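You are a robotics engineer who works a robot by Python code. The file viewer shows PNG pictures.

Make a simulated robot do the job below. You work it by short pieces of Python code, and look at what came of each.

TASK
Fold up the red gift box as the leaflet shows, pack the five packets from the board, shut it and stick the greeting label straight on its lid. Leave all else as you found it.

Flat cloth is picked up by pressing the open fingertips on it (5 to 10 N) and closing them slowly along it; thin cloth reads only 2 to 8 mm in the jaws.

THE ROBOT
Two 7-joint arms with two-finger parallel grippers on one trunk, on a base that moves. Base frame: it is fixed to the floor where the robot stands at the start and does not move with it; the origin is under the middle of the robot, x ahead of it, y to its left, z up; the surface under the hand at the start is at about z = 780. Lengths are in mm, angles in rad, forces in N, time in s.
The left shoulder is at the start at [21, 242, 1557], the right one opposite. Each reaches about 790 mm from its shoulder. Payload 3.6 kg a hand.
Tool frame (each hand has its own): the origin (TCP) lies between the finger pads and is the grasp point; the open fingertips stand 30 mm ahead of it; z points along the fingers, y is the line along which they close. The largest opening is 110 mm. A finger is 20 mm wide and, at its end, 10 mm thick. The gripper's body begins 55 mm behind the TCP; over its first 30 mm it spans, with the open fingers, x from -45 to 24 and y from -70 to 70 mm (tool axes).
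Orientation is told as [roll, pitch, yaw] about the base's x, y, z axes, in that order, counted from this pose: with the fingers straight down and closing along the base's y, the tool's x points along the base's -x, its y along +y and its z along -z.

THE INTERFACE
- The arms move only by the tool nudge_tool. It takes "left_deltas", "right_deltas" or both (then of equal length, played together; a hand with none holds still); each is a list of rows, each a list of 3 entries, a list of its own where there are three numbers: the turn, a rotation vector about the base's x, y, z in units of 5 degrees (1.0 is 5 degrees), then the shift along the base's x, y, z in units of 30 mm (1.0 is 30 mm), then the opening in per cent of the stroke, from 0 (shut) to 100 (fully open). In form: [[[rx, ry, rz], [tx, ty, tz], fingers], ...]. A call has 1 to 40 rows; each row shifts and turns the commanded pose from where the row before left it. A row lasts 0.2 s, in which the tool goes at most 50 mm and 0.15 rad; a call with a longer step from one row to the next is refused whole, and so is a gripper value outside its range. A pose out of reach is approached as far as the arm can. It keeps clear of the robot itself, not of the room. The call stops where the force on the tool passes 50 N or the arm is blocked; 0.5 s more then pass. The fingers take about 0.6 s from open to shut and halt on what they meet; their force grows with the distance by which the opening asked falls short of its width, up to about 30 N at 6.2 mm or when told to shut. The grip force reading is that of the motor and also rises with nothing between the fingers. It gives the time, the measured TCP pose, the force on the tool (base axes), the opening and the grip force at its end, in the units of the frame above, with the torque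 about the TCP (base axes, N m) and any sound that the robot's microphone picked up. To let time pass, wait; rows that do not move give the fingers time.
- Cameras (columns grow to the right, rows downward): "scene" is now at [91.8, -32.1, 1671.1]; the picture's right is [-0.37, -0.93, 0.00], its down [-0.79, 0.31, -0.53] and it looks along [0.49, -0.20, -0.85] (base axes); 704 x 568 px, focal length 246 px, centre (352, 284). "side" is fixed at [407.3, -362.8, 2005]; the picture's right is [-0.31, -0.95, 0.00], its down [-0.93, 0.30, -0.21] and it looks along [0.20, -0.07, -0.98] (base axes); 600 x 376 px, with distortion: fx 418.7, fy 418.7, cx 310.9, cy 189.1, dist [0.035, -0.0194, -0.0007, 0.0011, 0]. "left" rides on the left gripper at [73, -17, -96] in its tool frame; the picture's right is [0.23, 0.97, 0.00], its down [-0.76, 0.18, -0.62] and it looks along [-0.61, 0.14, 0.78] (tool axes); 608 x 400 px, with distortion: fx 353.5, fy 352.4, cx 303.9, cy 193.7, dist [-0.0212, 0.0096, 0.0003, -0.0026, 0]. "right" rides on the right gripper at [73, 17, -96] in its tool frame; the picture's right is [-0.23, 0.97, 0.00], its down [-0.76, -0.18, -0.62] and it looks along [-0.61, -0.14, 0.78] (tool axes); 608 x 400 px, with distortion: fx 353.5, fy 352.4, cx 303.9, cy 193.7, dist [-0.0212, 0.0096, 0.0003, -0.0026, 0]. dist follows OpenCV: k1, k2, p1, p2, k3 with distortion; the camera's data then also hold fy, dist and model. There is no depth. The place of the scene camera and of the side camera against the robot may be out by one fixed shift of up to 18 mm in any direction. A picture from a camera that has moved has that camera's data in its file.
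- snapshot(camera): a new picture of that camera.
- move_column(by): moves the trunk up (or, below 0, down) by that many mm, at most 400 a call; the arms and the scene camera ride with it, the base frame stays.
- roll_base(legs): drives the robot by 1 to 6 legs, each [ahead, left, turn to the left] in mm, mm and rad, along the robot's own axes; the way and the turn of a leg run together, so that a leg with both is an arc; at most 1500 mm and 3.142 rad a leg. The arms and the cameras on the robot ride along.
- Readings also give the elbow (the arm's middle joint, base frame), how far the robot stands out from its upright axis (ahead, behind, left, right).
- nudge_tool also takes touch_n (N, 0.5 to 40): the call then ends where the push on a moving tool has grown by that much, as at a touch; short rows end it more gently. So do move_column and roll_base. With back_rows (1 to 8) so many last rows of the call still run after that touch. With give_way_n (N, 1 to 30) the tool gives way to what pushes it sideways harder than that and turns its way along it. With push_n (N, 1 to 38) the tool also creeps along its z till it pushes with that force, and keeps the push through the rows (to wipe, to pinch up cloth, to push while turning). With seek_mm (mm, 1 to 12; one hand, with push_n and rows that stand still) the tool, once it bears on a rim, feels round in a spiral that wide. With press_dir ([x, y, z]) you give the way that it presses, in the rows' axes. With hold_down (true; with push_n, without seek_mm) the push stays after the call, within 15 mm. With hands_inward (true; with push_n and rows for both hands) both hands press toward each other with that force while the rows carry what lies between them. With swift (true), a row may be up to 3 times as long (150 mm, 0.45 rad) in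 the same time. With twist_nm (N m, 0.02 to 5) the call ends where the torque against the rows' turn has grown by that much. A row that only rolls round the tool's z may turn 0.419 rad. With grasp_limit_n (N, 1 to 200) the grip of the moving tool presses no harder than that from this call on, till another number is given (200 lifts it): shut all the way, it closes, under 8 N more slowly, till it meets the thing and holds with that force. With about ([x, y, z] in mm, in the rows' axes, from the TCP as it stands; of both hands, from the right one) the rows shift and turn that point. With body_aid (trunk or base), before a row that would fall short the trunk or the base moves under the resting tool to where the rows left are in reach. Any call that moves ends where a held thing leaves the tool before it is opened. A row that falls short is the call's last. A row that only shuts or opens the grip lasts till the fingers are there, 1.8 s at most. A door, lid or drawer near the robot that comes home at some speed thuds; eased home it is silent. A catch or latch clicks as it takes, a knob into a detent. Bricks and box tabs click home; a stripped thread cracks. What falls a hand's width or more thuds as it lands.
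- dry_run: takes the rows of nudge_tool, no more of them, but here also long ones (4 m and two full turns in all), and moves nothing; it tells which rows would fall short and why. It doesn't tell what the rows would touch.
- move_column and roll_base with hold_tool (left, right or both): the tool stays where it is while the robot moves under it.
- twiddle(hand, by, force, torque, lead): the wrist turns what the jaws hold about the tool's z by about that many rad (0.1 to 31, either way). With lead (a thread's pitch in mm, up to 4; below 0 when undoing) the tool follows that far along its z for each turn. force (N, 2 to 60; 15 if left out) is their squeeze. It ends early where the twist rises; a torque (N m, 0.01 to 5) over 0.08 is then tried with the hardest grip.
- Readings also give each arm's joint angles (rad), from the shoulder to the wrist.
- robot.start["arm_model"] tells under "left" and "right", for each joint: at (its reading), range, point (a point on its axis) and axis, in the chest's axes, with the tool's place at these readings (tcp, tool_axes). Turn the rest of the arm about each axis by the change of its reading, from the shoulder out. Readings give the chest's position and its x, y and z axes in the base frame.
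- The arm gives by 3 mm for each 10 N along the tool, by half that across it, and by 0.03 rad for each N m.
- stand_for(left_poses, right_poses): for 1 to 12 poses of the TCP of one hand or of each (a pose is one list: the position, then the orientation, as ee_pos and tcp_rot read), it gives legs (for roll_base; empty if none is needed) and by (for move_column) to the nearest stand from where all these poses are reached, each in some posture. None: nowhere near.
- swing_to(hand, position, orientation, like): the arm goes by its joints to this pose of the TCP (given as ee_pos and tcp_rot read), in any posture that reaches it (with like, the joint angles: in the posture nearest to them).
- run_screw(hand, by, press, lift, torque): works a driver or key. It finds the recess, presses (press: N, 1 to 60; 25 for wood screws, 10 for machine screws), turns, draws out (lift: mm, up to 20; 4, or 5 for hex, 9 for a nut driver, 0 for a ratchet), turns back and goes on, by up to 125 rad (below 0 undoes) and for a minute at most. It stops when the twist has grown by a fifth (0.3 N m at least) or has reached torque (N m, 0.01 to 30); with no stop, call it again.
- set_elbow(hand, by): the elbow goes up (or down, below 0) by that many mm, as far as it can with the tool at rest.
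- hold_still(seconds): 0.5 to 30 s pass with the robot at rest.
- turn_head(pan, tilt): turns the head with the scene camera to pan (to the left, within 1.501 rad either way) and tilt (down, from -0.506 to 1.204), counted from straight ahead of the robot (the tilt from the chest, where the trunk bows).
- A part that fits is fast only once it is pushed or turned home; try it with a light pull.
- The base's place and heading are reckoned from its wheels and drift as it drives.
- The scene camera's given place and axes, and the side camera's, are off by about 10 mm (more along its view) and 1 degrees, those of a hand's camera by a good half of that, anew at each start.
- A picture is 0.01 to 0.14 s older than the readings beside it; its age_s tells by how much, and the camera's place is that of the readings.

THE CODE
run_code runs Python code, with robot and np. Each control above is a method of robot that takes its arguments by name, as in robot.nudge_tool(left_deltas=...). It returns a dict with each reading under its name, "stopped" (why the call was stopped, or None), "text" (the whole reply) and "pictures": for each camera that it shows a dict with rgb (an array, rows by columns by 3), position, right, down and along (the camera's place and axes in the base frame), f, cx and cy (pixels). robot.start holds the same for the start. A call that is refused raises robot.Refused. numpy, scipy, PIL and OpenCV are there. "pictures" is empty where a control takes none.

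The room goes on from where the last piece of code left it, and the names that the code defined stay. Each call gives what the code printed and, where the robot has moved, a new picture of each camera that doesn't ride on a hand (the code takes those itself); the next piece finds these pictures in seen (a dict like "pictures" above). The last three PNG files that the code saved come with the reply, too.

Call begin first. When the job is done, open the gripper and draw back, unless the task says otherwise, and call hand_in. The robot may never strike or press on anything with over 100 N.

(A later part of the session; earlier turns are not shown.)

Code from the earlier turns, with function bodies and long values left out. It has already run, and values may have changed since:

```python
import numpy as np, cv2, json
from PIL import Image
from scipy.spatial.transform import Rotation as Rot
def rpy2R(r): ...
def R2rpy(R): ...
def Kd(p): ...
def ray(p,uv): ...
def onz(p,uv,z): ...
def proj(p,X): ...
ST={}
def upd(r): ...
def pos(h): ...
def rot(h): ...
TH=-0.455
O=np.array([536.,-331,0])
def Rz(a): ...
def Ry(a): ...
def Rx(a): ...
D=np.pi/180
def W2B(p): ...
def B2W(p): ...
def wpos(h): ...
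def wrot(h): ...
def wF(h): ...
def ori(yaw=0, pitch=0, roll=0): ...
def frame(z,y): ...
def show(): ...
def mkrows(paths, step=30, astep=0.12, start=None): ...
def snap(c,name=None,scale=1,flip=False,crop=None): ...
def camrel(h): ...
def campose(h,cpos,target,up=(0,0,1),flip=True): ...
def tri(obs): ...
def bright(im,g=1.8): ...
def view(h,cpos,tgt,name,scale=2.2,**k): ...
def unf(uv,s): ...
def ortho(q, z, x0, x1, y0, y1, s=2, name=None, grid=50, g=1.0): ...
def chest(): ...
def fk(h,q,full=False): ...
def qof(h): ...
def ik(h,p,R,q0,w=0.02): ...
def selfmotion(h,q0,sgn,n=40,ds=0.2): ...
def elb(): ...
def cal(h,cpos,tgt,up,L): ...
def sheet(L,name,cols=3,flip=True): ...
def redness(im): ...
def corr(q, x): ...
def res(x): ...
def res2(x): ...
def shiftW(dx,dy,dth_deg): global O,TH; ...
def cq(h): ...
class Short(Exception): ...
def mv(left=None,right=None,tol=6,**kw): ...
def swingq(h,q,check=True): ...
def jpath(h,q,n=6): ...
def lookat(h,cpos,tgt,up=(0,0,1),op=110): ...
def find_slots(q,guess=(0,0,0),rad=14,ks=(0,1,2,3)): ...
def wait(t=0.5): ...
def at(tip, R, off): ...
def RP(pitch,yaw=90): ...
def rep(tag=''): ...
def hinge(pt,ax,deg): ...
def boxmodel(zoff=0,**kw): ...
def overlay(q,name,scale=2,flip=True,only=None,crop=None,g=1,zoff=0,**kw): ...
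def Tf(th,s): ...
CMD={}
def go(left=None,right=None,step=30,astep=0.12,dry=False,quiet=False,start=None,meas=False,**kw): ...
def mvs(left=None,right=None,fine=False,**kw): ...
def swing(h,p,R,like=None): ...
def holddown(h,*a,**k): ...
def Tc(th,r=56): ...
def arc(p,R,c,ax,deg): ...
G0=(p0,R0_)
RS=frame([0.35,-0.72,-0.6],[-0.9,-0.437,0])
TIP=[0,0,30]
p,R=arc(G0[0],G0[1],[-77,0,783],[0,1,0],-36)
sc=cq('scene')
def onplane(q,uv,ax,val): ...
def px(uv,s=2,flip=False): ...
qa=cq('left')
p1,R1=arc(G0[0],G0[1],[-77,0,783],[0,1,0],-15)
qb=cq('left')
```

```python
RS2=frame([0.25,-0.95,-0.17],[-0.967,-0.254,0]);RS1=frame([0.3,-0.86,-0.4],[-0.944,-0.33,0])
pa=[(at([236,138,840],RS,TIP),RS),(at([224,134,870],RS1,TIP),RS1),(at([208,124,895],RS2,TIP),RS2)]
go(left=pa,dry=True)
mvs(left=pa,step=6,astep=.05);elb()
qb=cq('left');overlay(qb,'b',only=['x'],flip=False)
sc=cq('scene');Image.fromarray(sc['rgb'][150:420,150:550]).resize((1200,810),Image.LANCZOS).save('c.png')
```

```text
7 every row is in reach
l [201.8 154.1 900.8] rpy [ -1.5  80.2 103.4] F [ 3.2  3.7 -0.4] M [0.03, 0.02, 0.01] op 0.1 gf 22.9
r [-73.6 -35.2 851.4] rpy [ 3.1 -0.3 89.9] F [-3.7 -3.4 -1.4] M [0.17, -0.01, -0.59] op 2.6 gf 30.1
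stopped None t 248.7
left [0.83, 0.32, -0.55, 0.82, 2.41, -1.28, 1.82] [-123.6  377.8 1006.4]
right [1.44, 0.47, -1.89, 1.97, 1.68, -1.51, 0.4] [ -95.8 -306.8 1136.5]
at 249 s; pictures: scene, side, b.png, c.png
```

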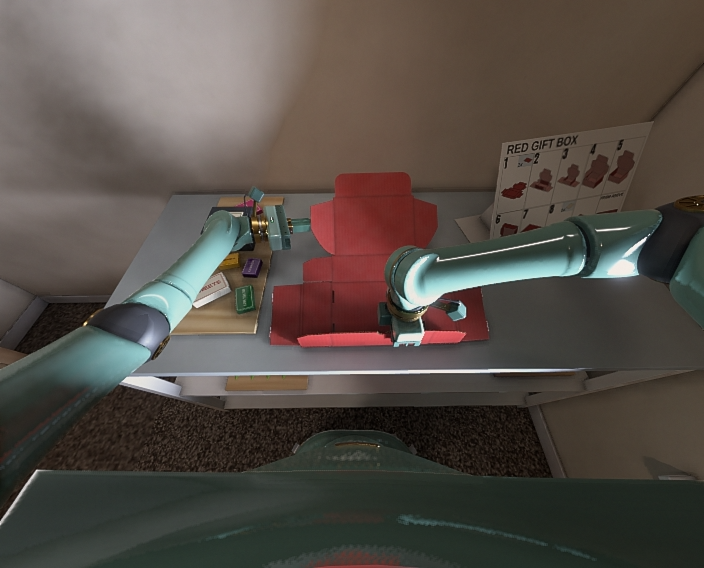

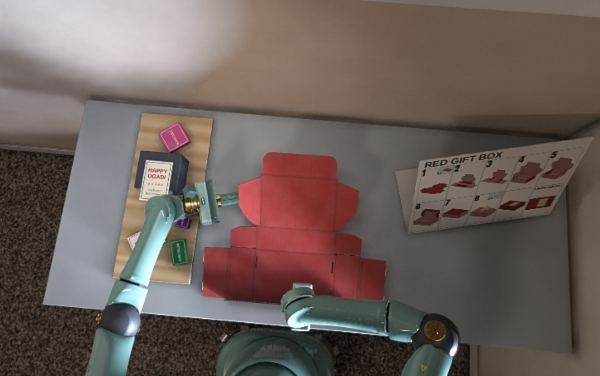

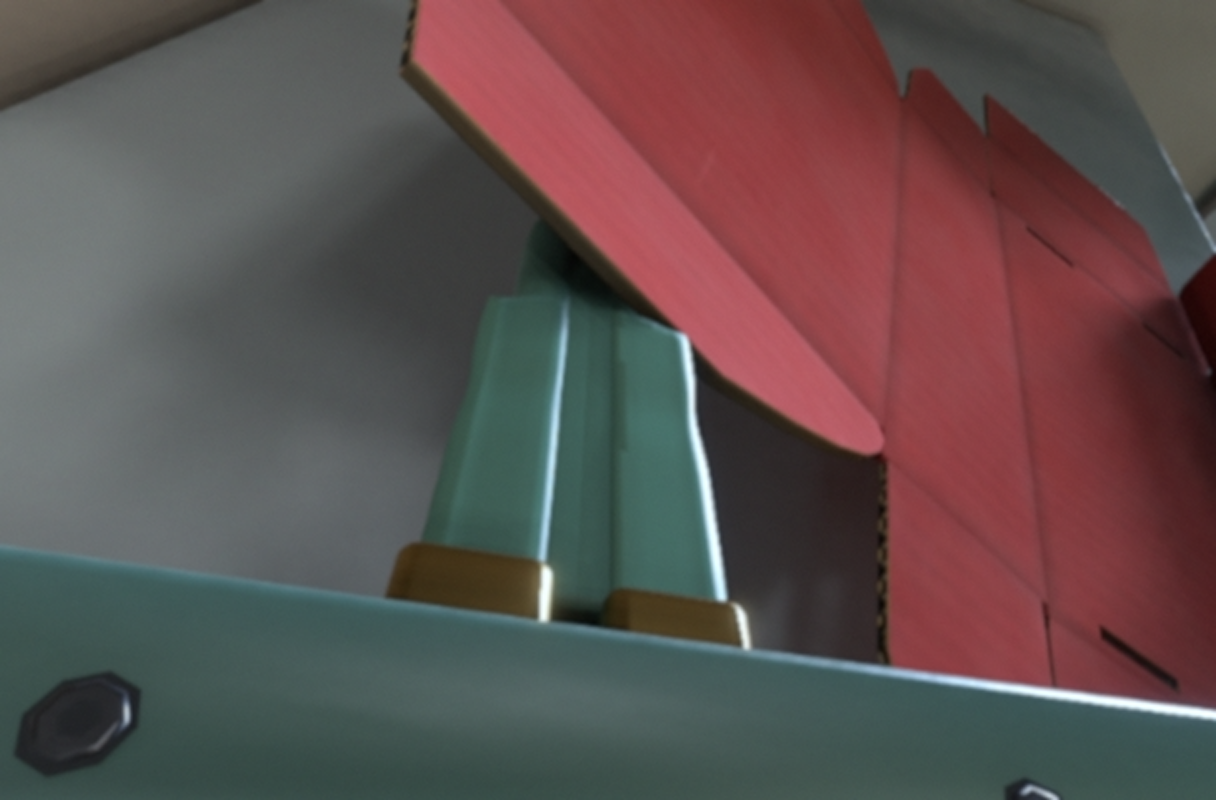

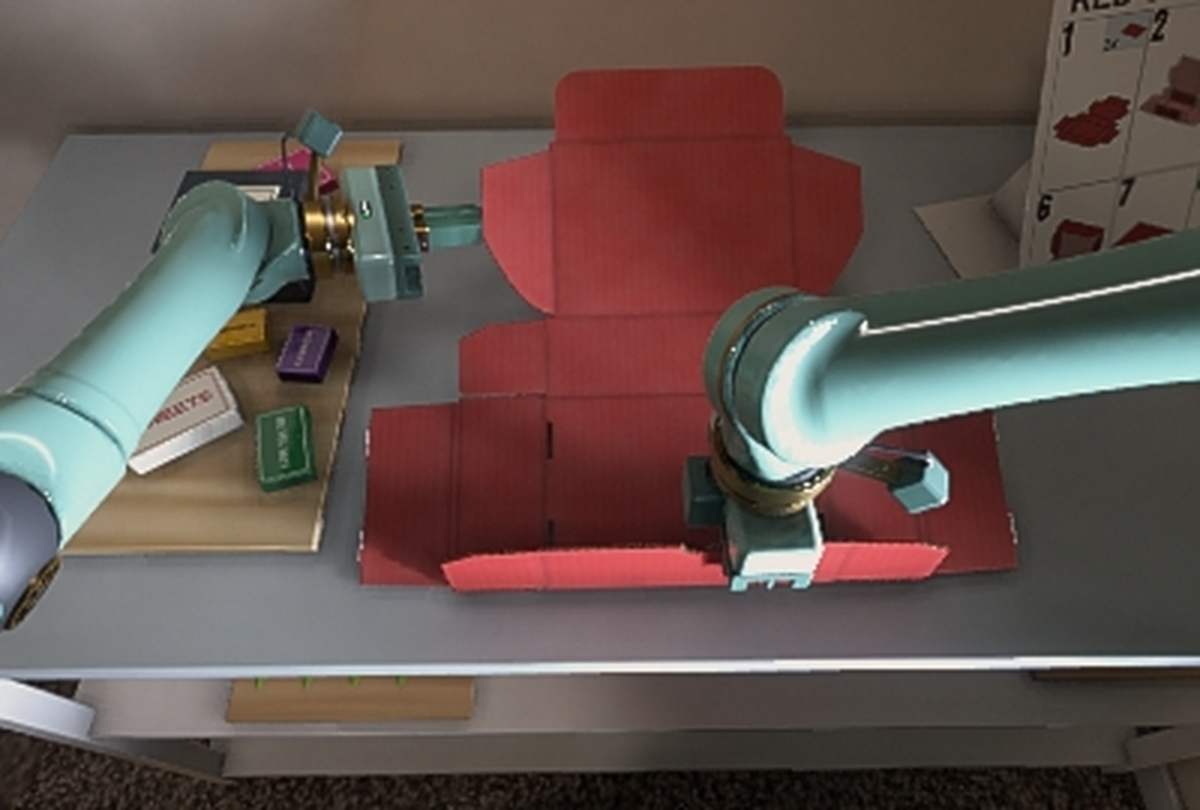

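```python
dS=np.array([0.25,-0.95,-0.17]);dS/=np.linalg.norm(dS)
def RSr(psi): return Rot.from_rotvec(dS*psi*D).as_matrix()@RS2
mvs(left=[(at([208,133,897],RS2,TIP),RS2)],step=3,quiet=True);rep()
mvs(left=[(at([206,135,903],RSr(35),TIP),RSr(35))],step=3,astep=.07,quiet=True);rep();print(ST['right_moment'])
mv(right=[(None,None,30)]*4,quiet=True)
mvs(right=[(wpos('right')+[0,0,60],None,30)],step=12)
qb=cq('left');overlay(qb,'b',only=['x'],flip=False)
q=cq('right');overlay(q,'a',F=90);
```

```text
L [200.9 161.5 901.2] [-0.2  0.9 -0.7] R [-72.3 -34.4 853.6] [-0.2 -0.6 -0.2] None
 L [198.7 164.3 907.5] [ 1.8  1.7 -0.2] R [-72.8 -34.5 853.3] [-1.9 -1.5 -1. ] None
[0.06, -0.04, -0.08]
l [198.  163.4 906.5] rpy [-73.2  54.   28.3] F [-0.4  0.6 -0.9] M [0.0, -0.01, 0.04] op 0.1 gf 22.8
r [-70.5 -36.4 915.3] rpy [ 3.  -0.2 89.7] F [-0.4  0.3  0.5] M [-0.01, 0.02, -0.03] op 29.7 gf 0.3
stopped None t 256.3
at 256 s; pictures: scene, side, b.png, a.png
```

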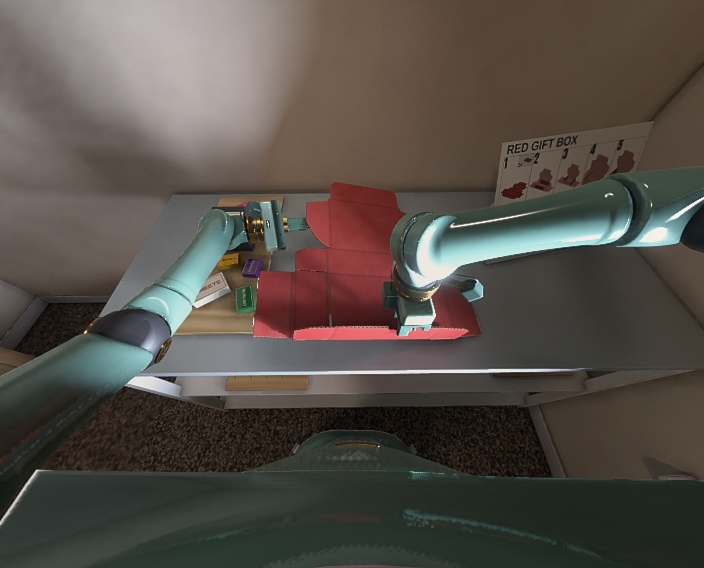

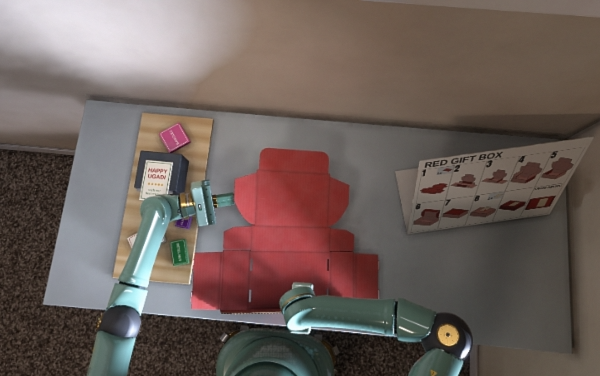

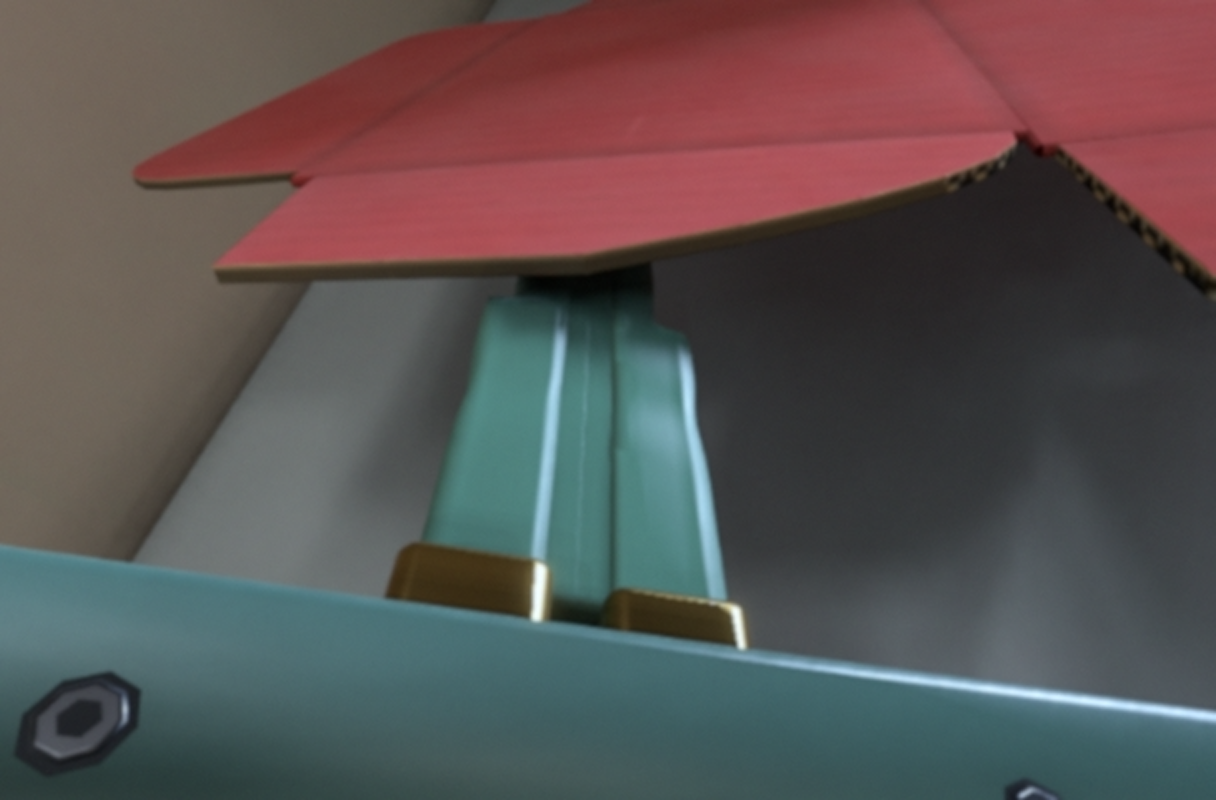

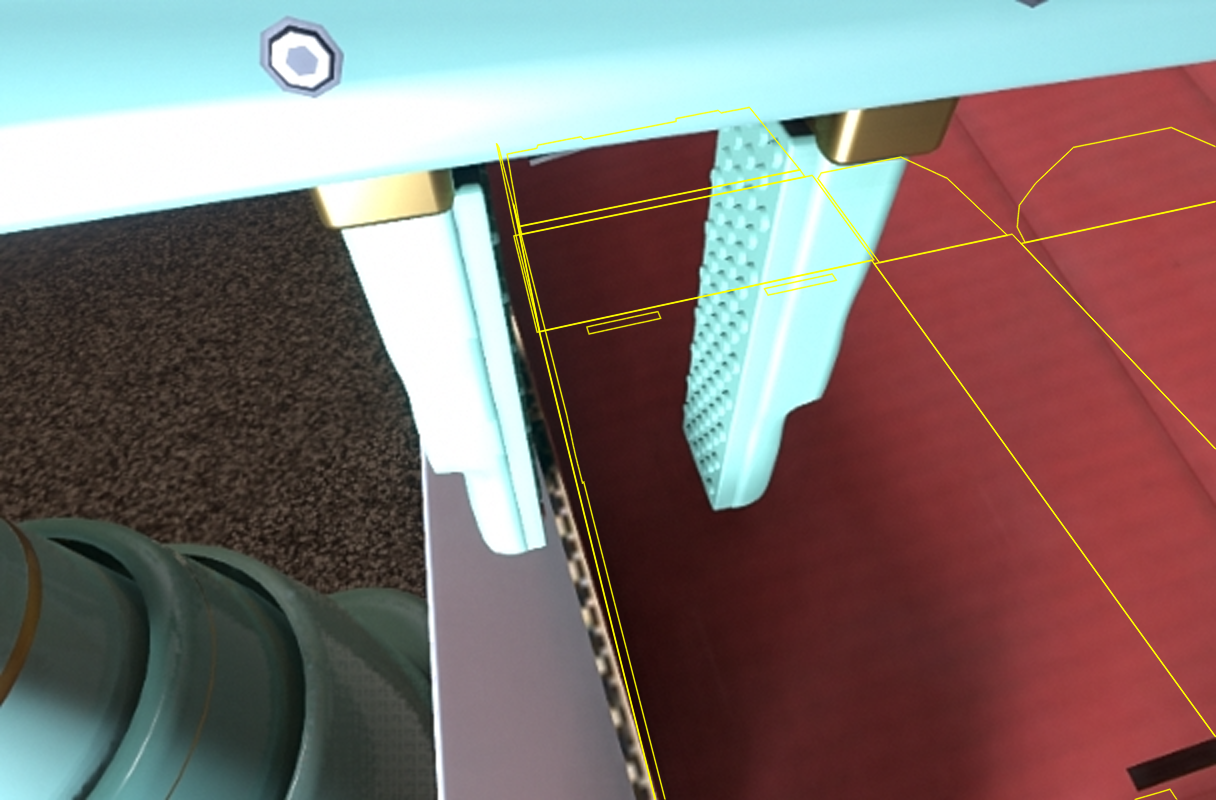

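```python
RH=ori(0,-18)
mvs(right=[(wpos('right')+[0,0,30],None,0),(at([-8,-10,905],RH,TIP),RH,0)],quiet=True);elb()
mvs(right=[(at([-8,-10,835],RH,TIP),RH,0)],step=10,quiet=True);rep()
mvs(right=[(at([-8,-10,805],RH,TIP),RH,0)],step=4,quiet=True);rep()
qb=cq('left');overlay(qb,'b',only=['x'],flip=False);
```

```text
left [0.8, 0.31, -0.44, 0.87, 2.33, -1.34, 1.28] [-128.5  378.  1002. ]
right [1.69, 0.39, -1.93, 2.09, 1.54, -1.56, 2.22] [ -76.8 -286.1 1210.9]
 L [198.  163.5 906.5] [0.5 0.3 0.2] R [-16.1  -9.8 867.7] [ 2.8 -0.4  4.6] None
 L [196.4 164.  907.5] [ 0.1  0.6 -0.1] R [-17.5  -8.5 851.1] [-0.7 -3.2 41.7] None
at 265 s; pictures: scene, side, b.png
```

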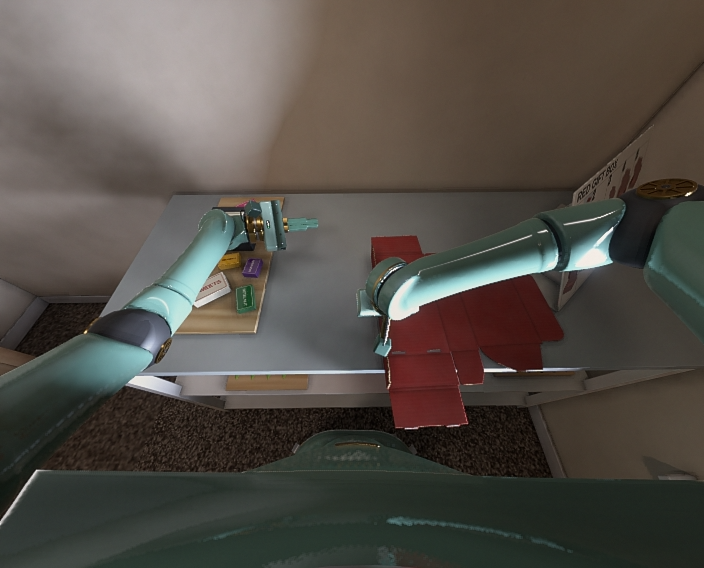

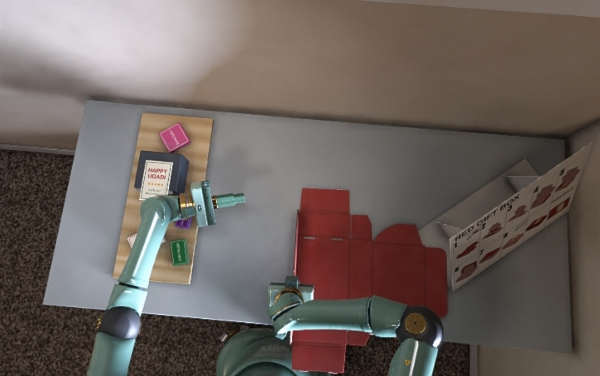

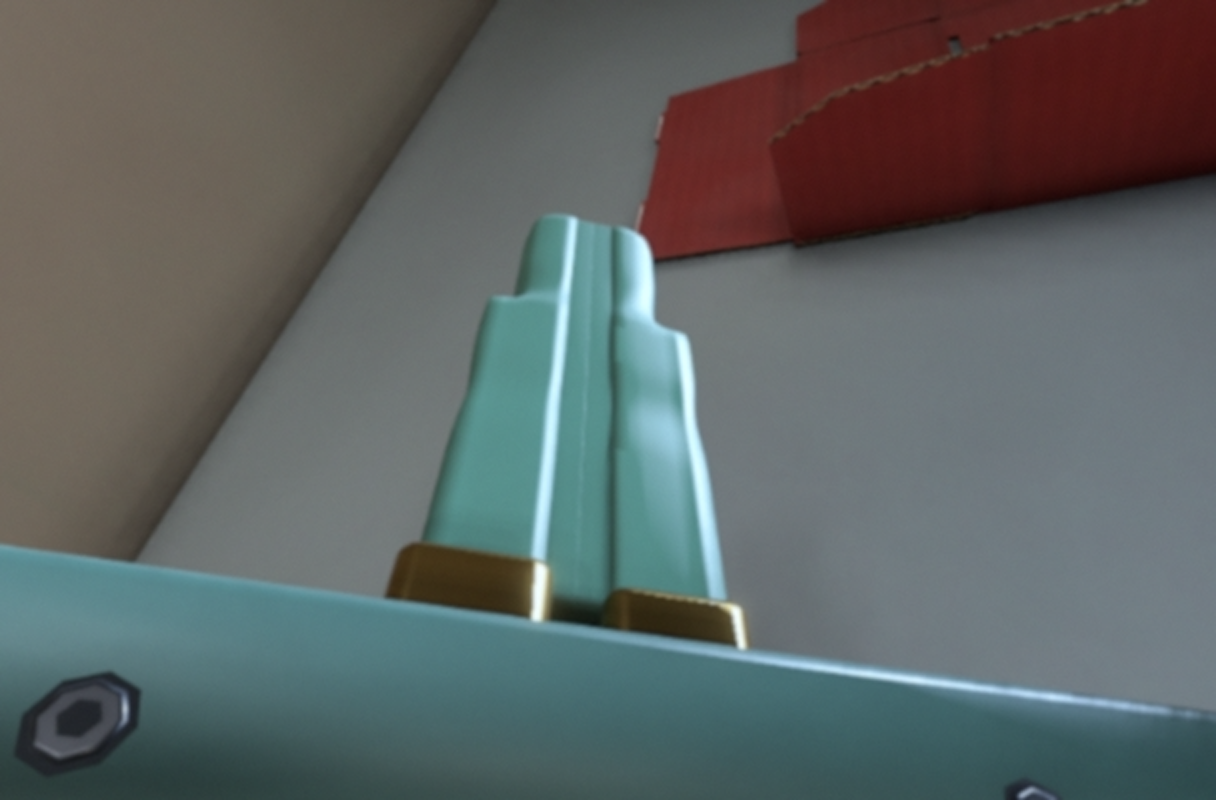

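```python
show()
mvs(right=[(at([-8,-10,830],RH,TIP),RH,0)],step=6)
q=cq('right');overlay(q,'a',only=['x'])
sd2=cq('side');ortho(sd2,783,-250,500,-850,600,1.1,'b');
sc=cq('scene');Image.fromarray(sc['rgb'][100:450,250:704]).resize((1362,1050),Image.LANCZOS).save('c.png')
```

```text
l [196.4 164.  907.5] rpy [-73.3  53.9  28.1] F [ 0.1  0.6 -0.1] M [0.0, -0.02, -0.02] op 0.1 gf 23.1
r [-17.5  -8.5 851.1] rpy [ -0.5 -18.8   0.5] F [-0.7 -3.2 41.7] M [-0.39, 0.05, 0.02] op 2.7 gf 29.8
stopped None t 265.2
l [198.9 163.5 906.7] rpy [-73.2  53.9  28.1] F [0.2 0.3 0.2] M [0.02, 0.02, 0.01] op 0.1 gf 23.1
r [-17.1 -10.1 858.3] rpy [ -0.1 -18.    0.1] F [0.5 0.6 1. ] M [-0.01, -0.07, 0.01] op 2.5 gf 30.1
stopped None t 266.9
at 267 s; pictures: scene, side, a.png, b.png, c.png
```

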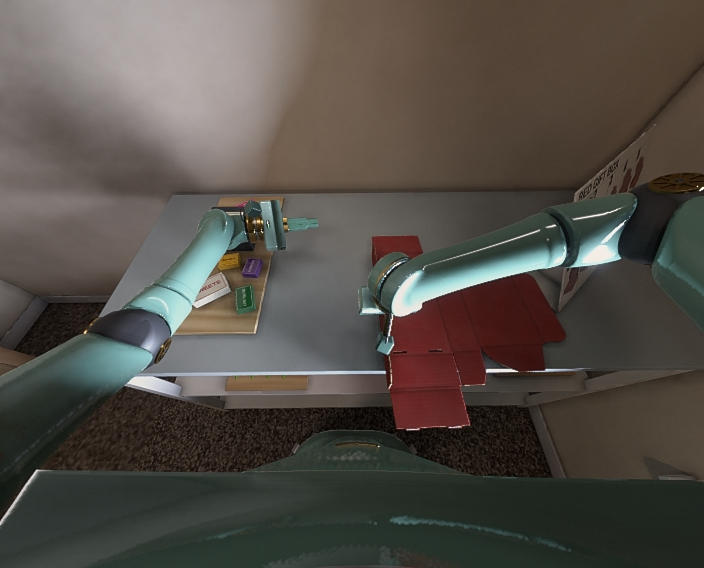

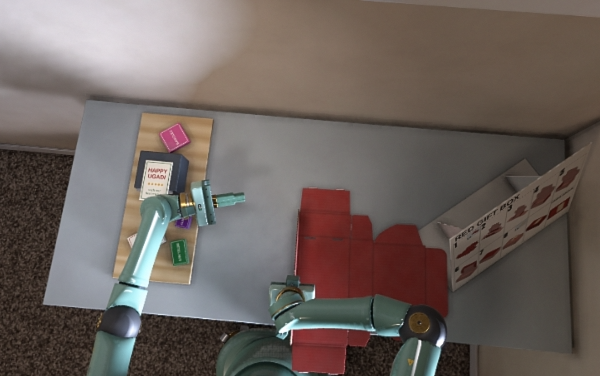

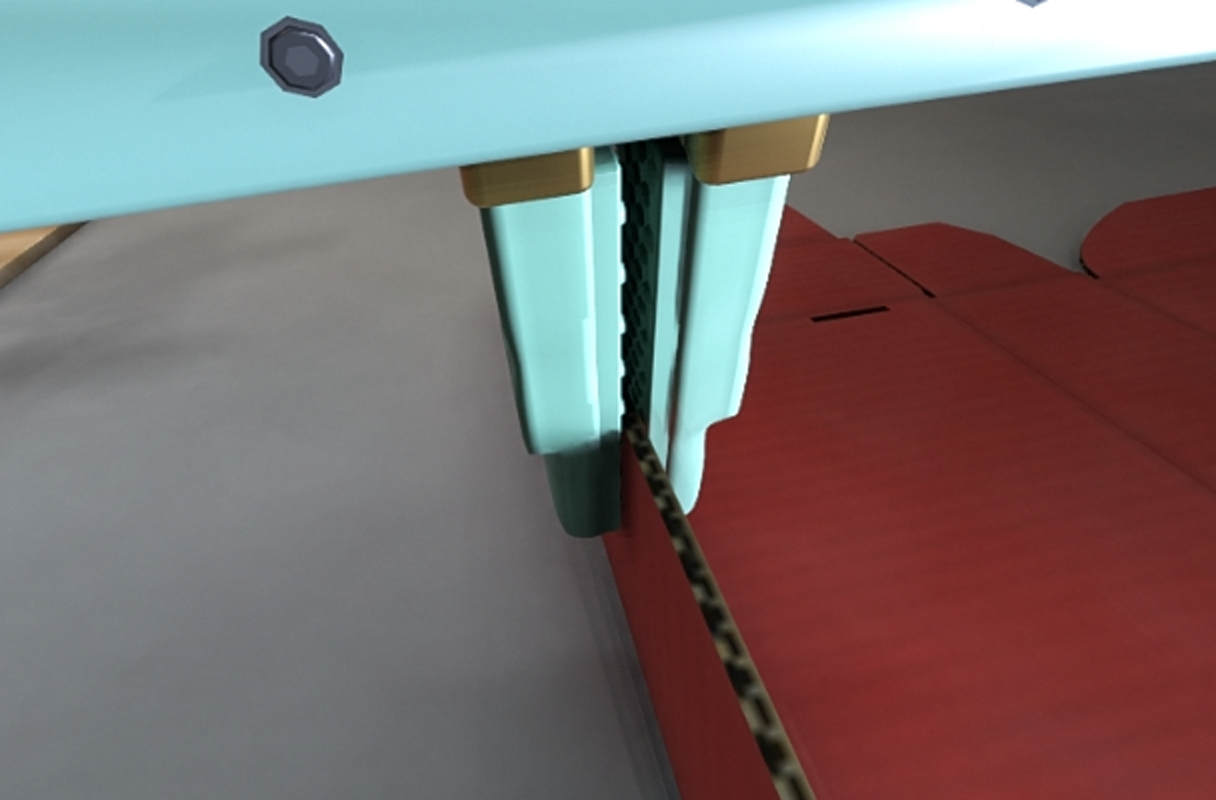

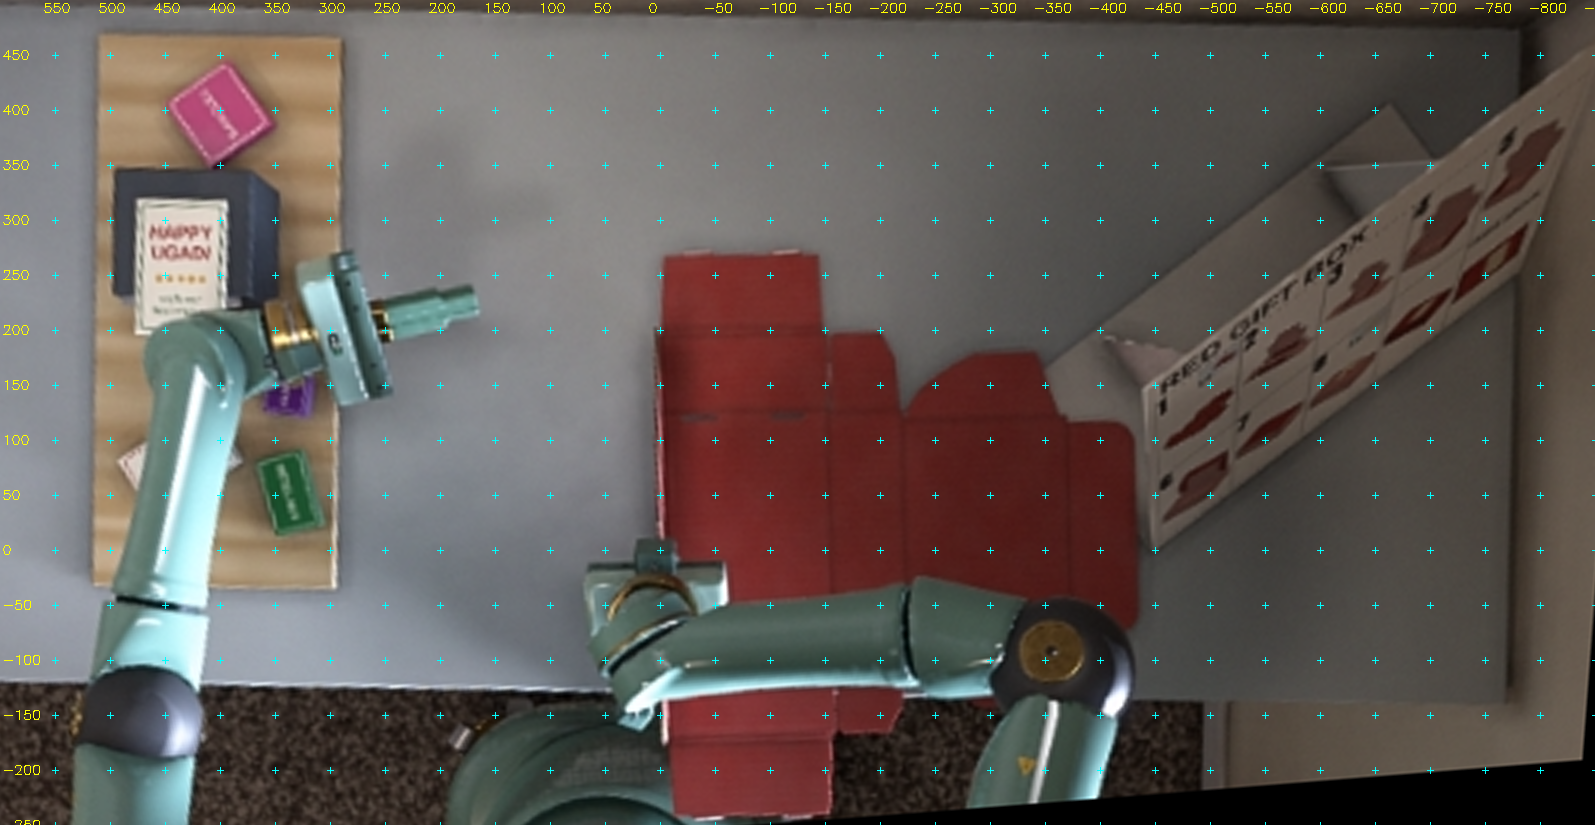

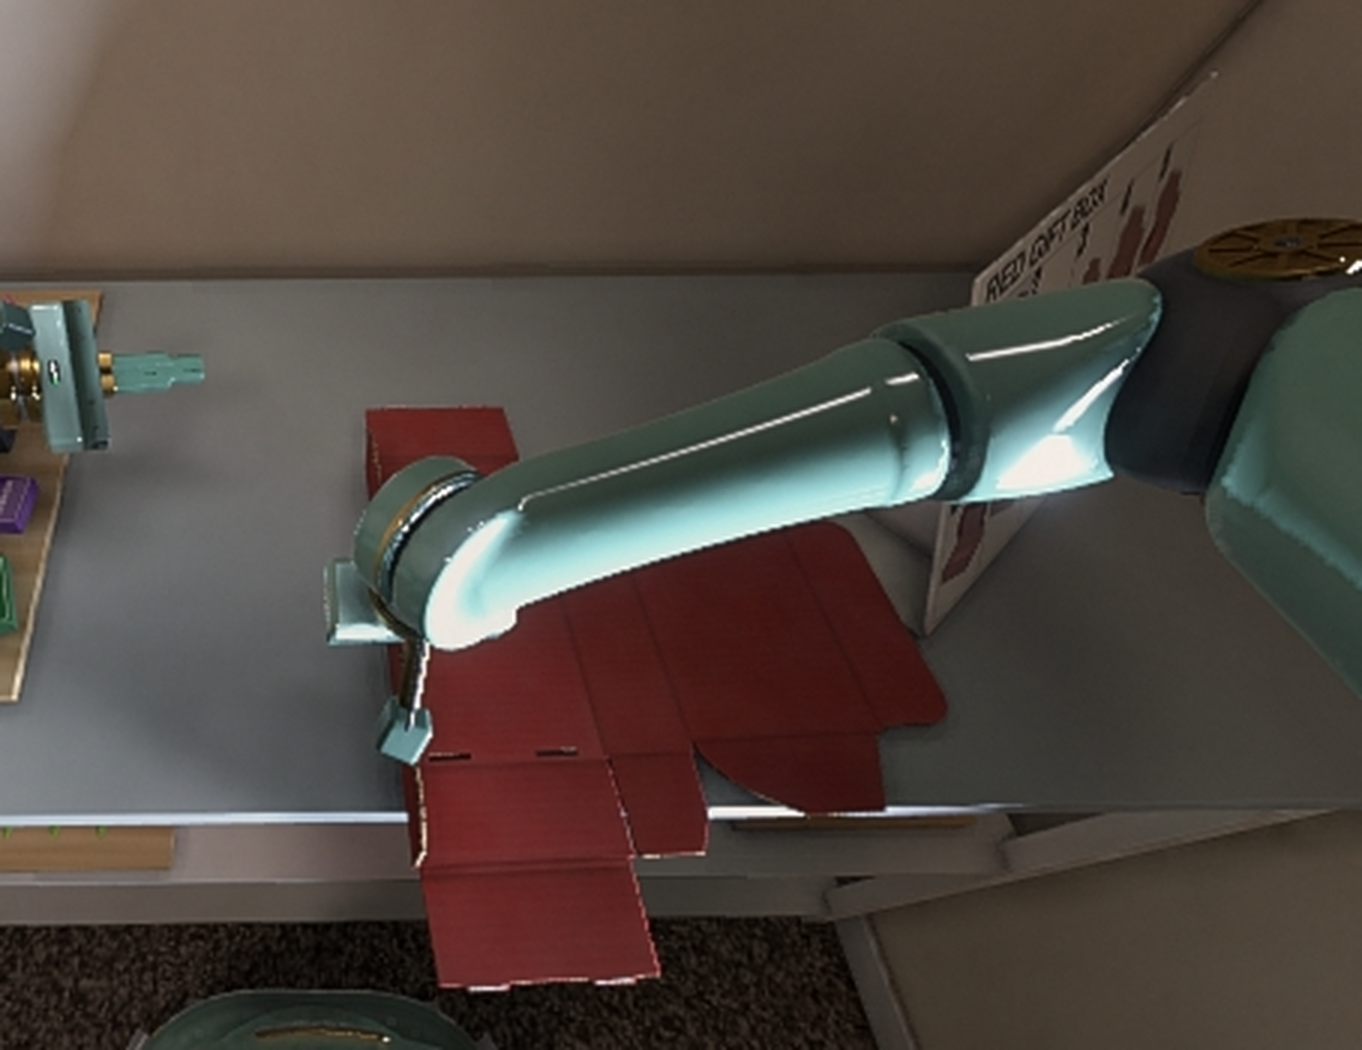

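```python
mvs(left=[(wpos('left')+[-20,20,90],None),([0,330,1000],ori(-45,-10))],dry=True) if False else None
go(left=[(wpos('left')+[-20,20,90],None),([0,330,980],ori(-30,-10))],dry=True)
mvs(left=[(wpos('left')+[-20,20,90],None),([0,330,980],ori(-30,-10))],quiet=True)
p=at([-8,-10,831],RH,TIP)
mvs(right=[(p+[0,100,0],RH),(p+[-16,100,0],RH)],step=8,touch_n=12);elb()
q=cq('right');overlay(q,'a',x=0,y=13,th=-90,F=90)
sd2=cq('side');ortho(sd2,783,-250,500,-850,600,1.1,'b');
```

```text
22 every row is in reach
l [  1.4 332.4 979.8] rpy [ -0.1 -10.  -30. ] F [-0.1 -0.1  0.2] M [-0.05, 0.02, -0.01] op 0.1 gf 22.6
r [-31.7  89.  861.2] rpy [ -0.1 -17.9   0.1] F [ 0.1 -0.3  0. ] M [-0.08, -0.02, 0.0] op 2.5 gf 29.4
stopped None t 277.9
left [0.8, 1.08, -0.7, 2.2, 1.89, -2.04, 1.12] [-211.9  564.4 1104.6]
right [1.47, 0.05, -1.94, 1.78, 1.42, -1.58, 2.31] [ -64.4 -180.1 1142.5]
at 278 s; pictures: scene, side, a.png, b.png
```

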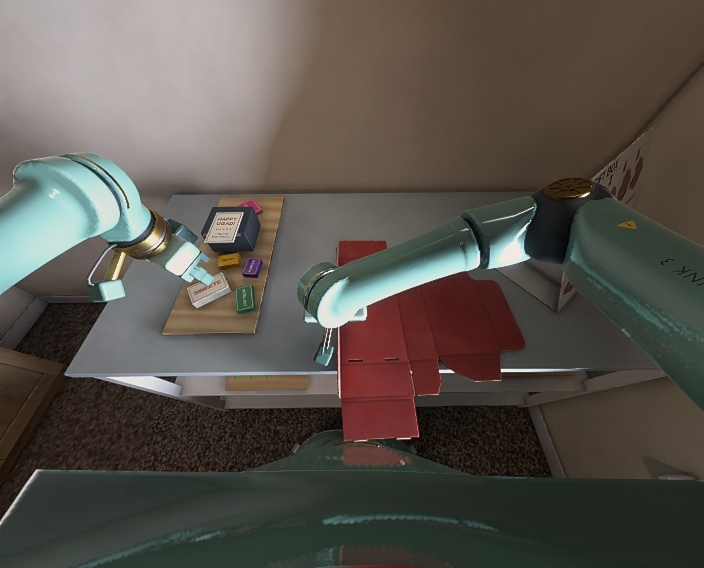

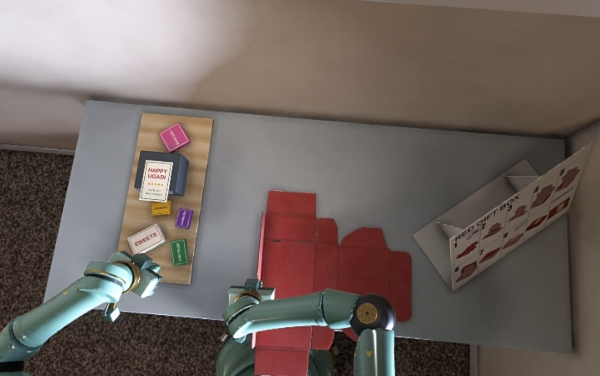

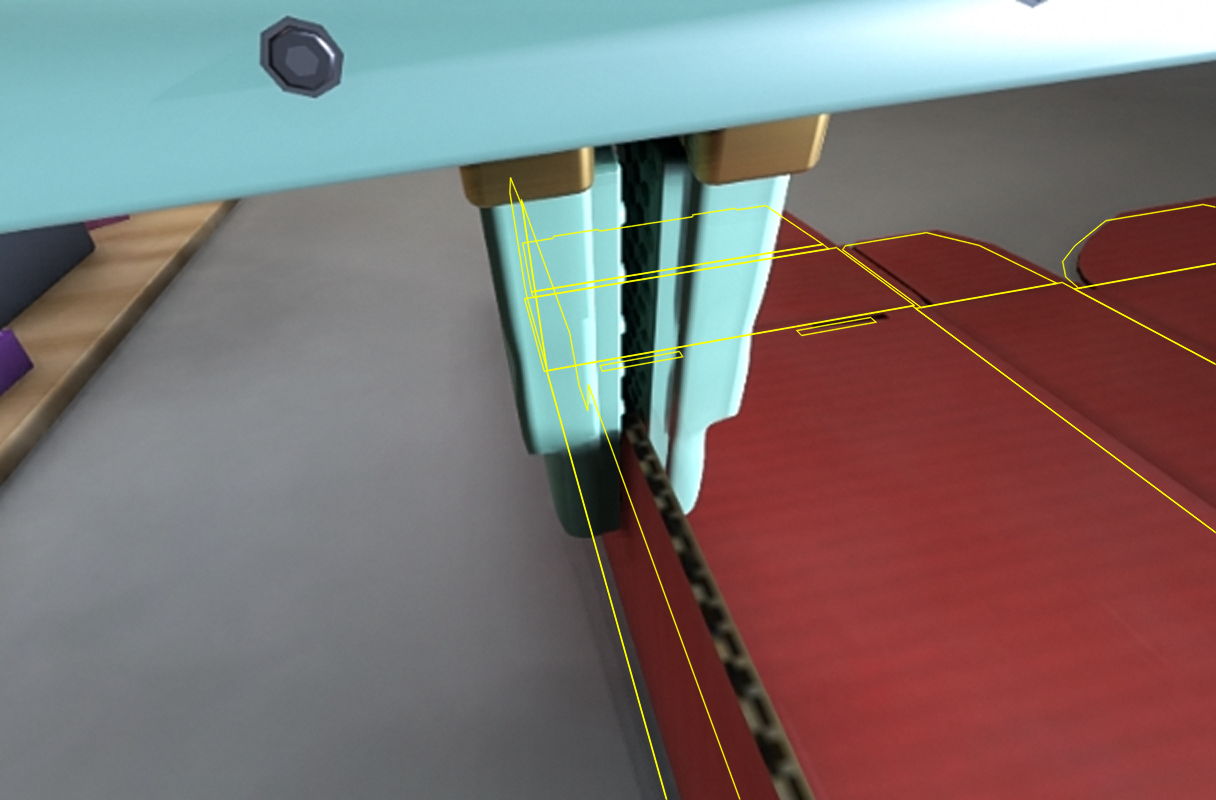

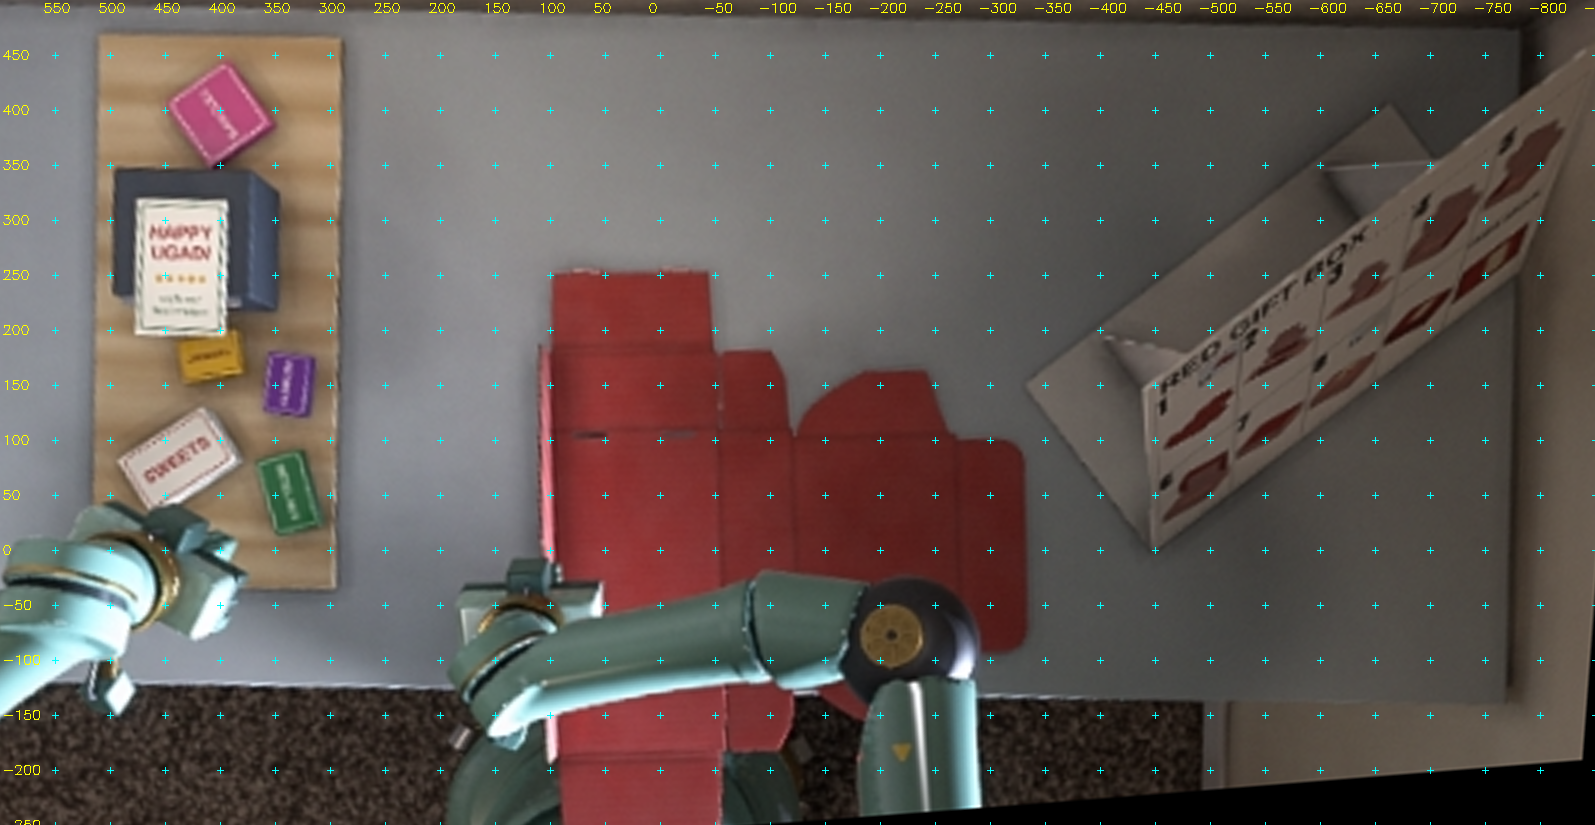

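```python
mv(right=[(None,None,36)]*4,quiet=True)
mvs(right=[(wpos('right')+[0,0,90],None,36)],step=15,quiet=True)
mvs(right=[([-30,-120,960],ori(0,-18),36)],quiet=True);elb()
def setelb(h,by):
    r=upd(robot.set_elbow(hand=h,by=by));CMD.pop(h,None);elb()
setelb('right',-170)
def drive(legs,**k):
    r=upd(robot.roll_base(legs=legs,**k));CMD.clear();print('stopped',r['stopped'],'base',B2W(list(ST['robot x, y, heading'][:2])+[0]),(ST['robot x, y, heading'][2]-TH)/D,ST['stands out']);return r
drive([[-200,0,0]]);show()
```

```text
left [0.8, 1.08, -0.7, 2.2, 1.89, -2.04, 1.12] [-209.8  565.1 1104.7]
right [1.7, 0.8, -1.9, 2.31, 1.5, -1.57, 2.02] [-144.1 -392.5 1211.5]
left [0.8, 1.08, -0.7, 2.21, 1.9, -2.04, 1.12] [-209.8  565.1 1104.7]
right [0.86, 0.71, -0.95, 2.31, 1.66, -2.34, 2.02] [-199.8 -372.3 1044.7]
stopped None base [-617.8   77.8    0. ] -3.1404422531748626 [444.0, 295.0, 584.0, 501.0]
l [-196.3  343.1  981.6] rpy [ -0.1  -9.9 -30.1] F [ 0.8  0.7 -0.3] M [0.0, -0.02, -0.04] op 0.1 gf 23.0
r [-230.8 -109.   957.5] rpy [ -0.1 -17.9   0. ] F [ 0.7 -0.8 -0.4] M [0.01, 0.03, -0.03] op 35.6 gf 0.0
stopped None t 287.4
at 287 s; pictures: scene, side
```

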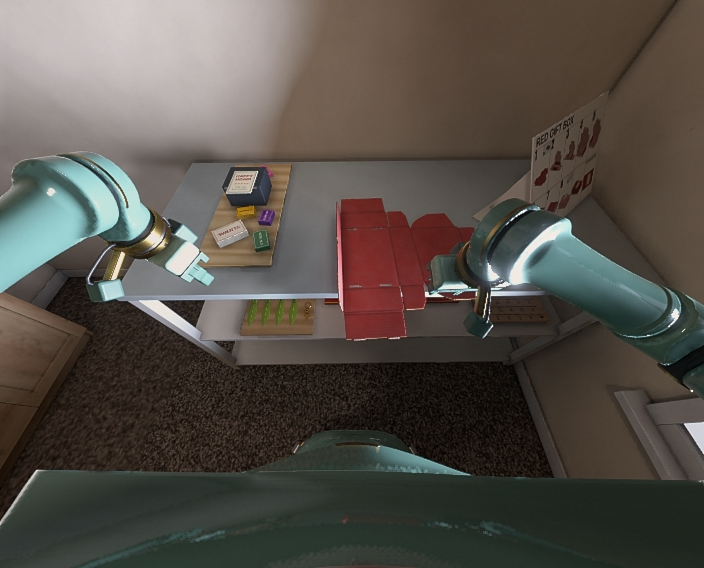

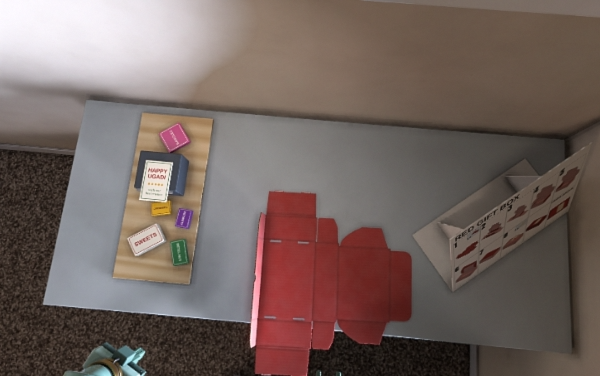

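```python
TAB=(O.copy(),TH)
def setW(f):
    global O,TH
    O=f[0].copy();TH=f[1]
q=lookat('right',[-270,-30,1020],[0,-20,780]);elb()
shiftW(-3,10,-90)
f=find_slots(q,(0,0,0),rad=20);print(f);shiftW(*f)
overlay(q,'a',F=85,zoff=1.2)
ortho(q,783,-100,370,-280,150,3,'b');
```

```text
left [0.8, 1.08, -0.7, 2.21, 1.9, -2.04, 1.12] [-407.1  575.7 1102.1]
right [0.98, 0.39, -1.04, 1.92, 1.73, -2.38, 1.76] [-338.  -272.3 1033.9]
2 [  37.6 -108.7] 32.7
3 [ -44.6 -109.1] 33.2
(np.float64(-4.04012395817695), np.float64(-1.9027896161980635), np.float64(0.2867562050996413))
at 289 s; pictures: scene, side, a.png, b.png
```

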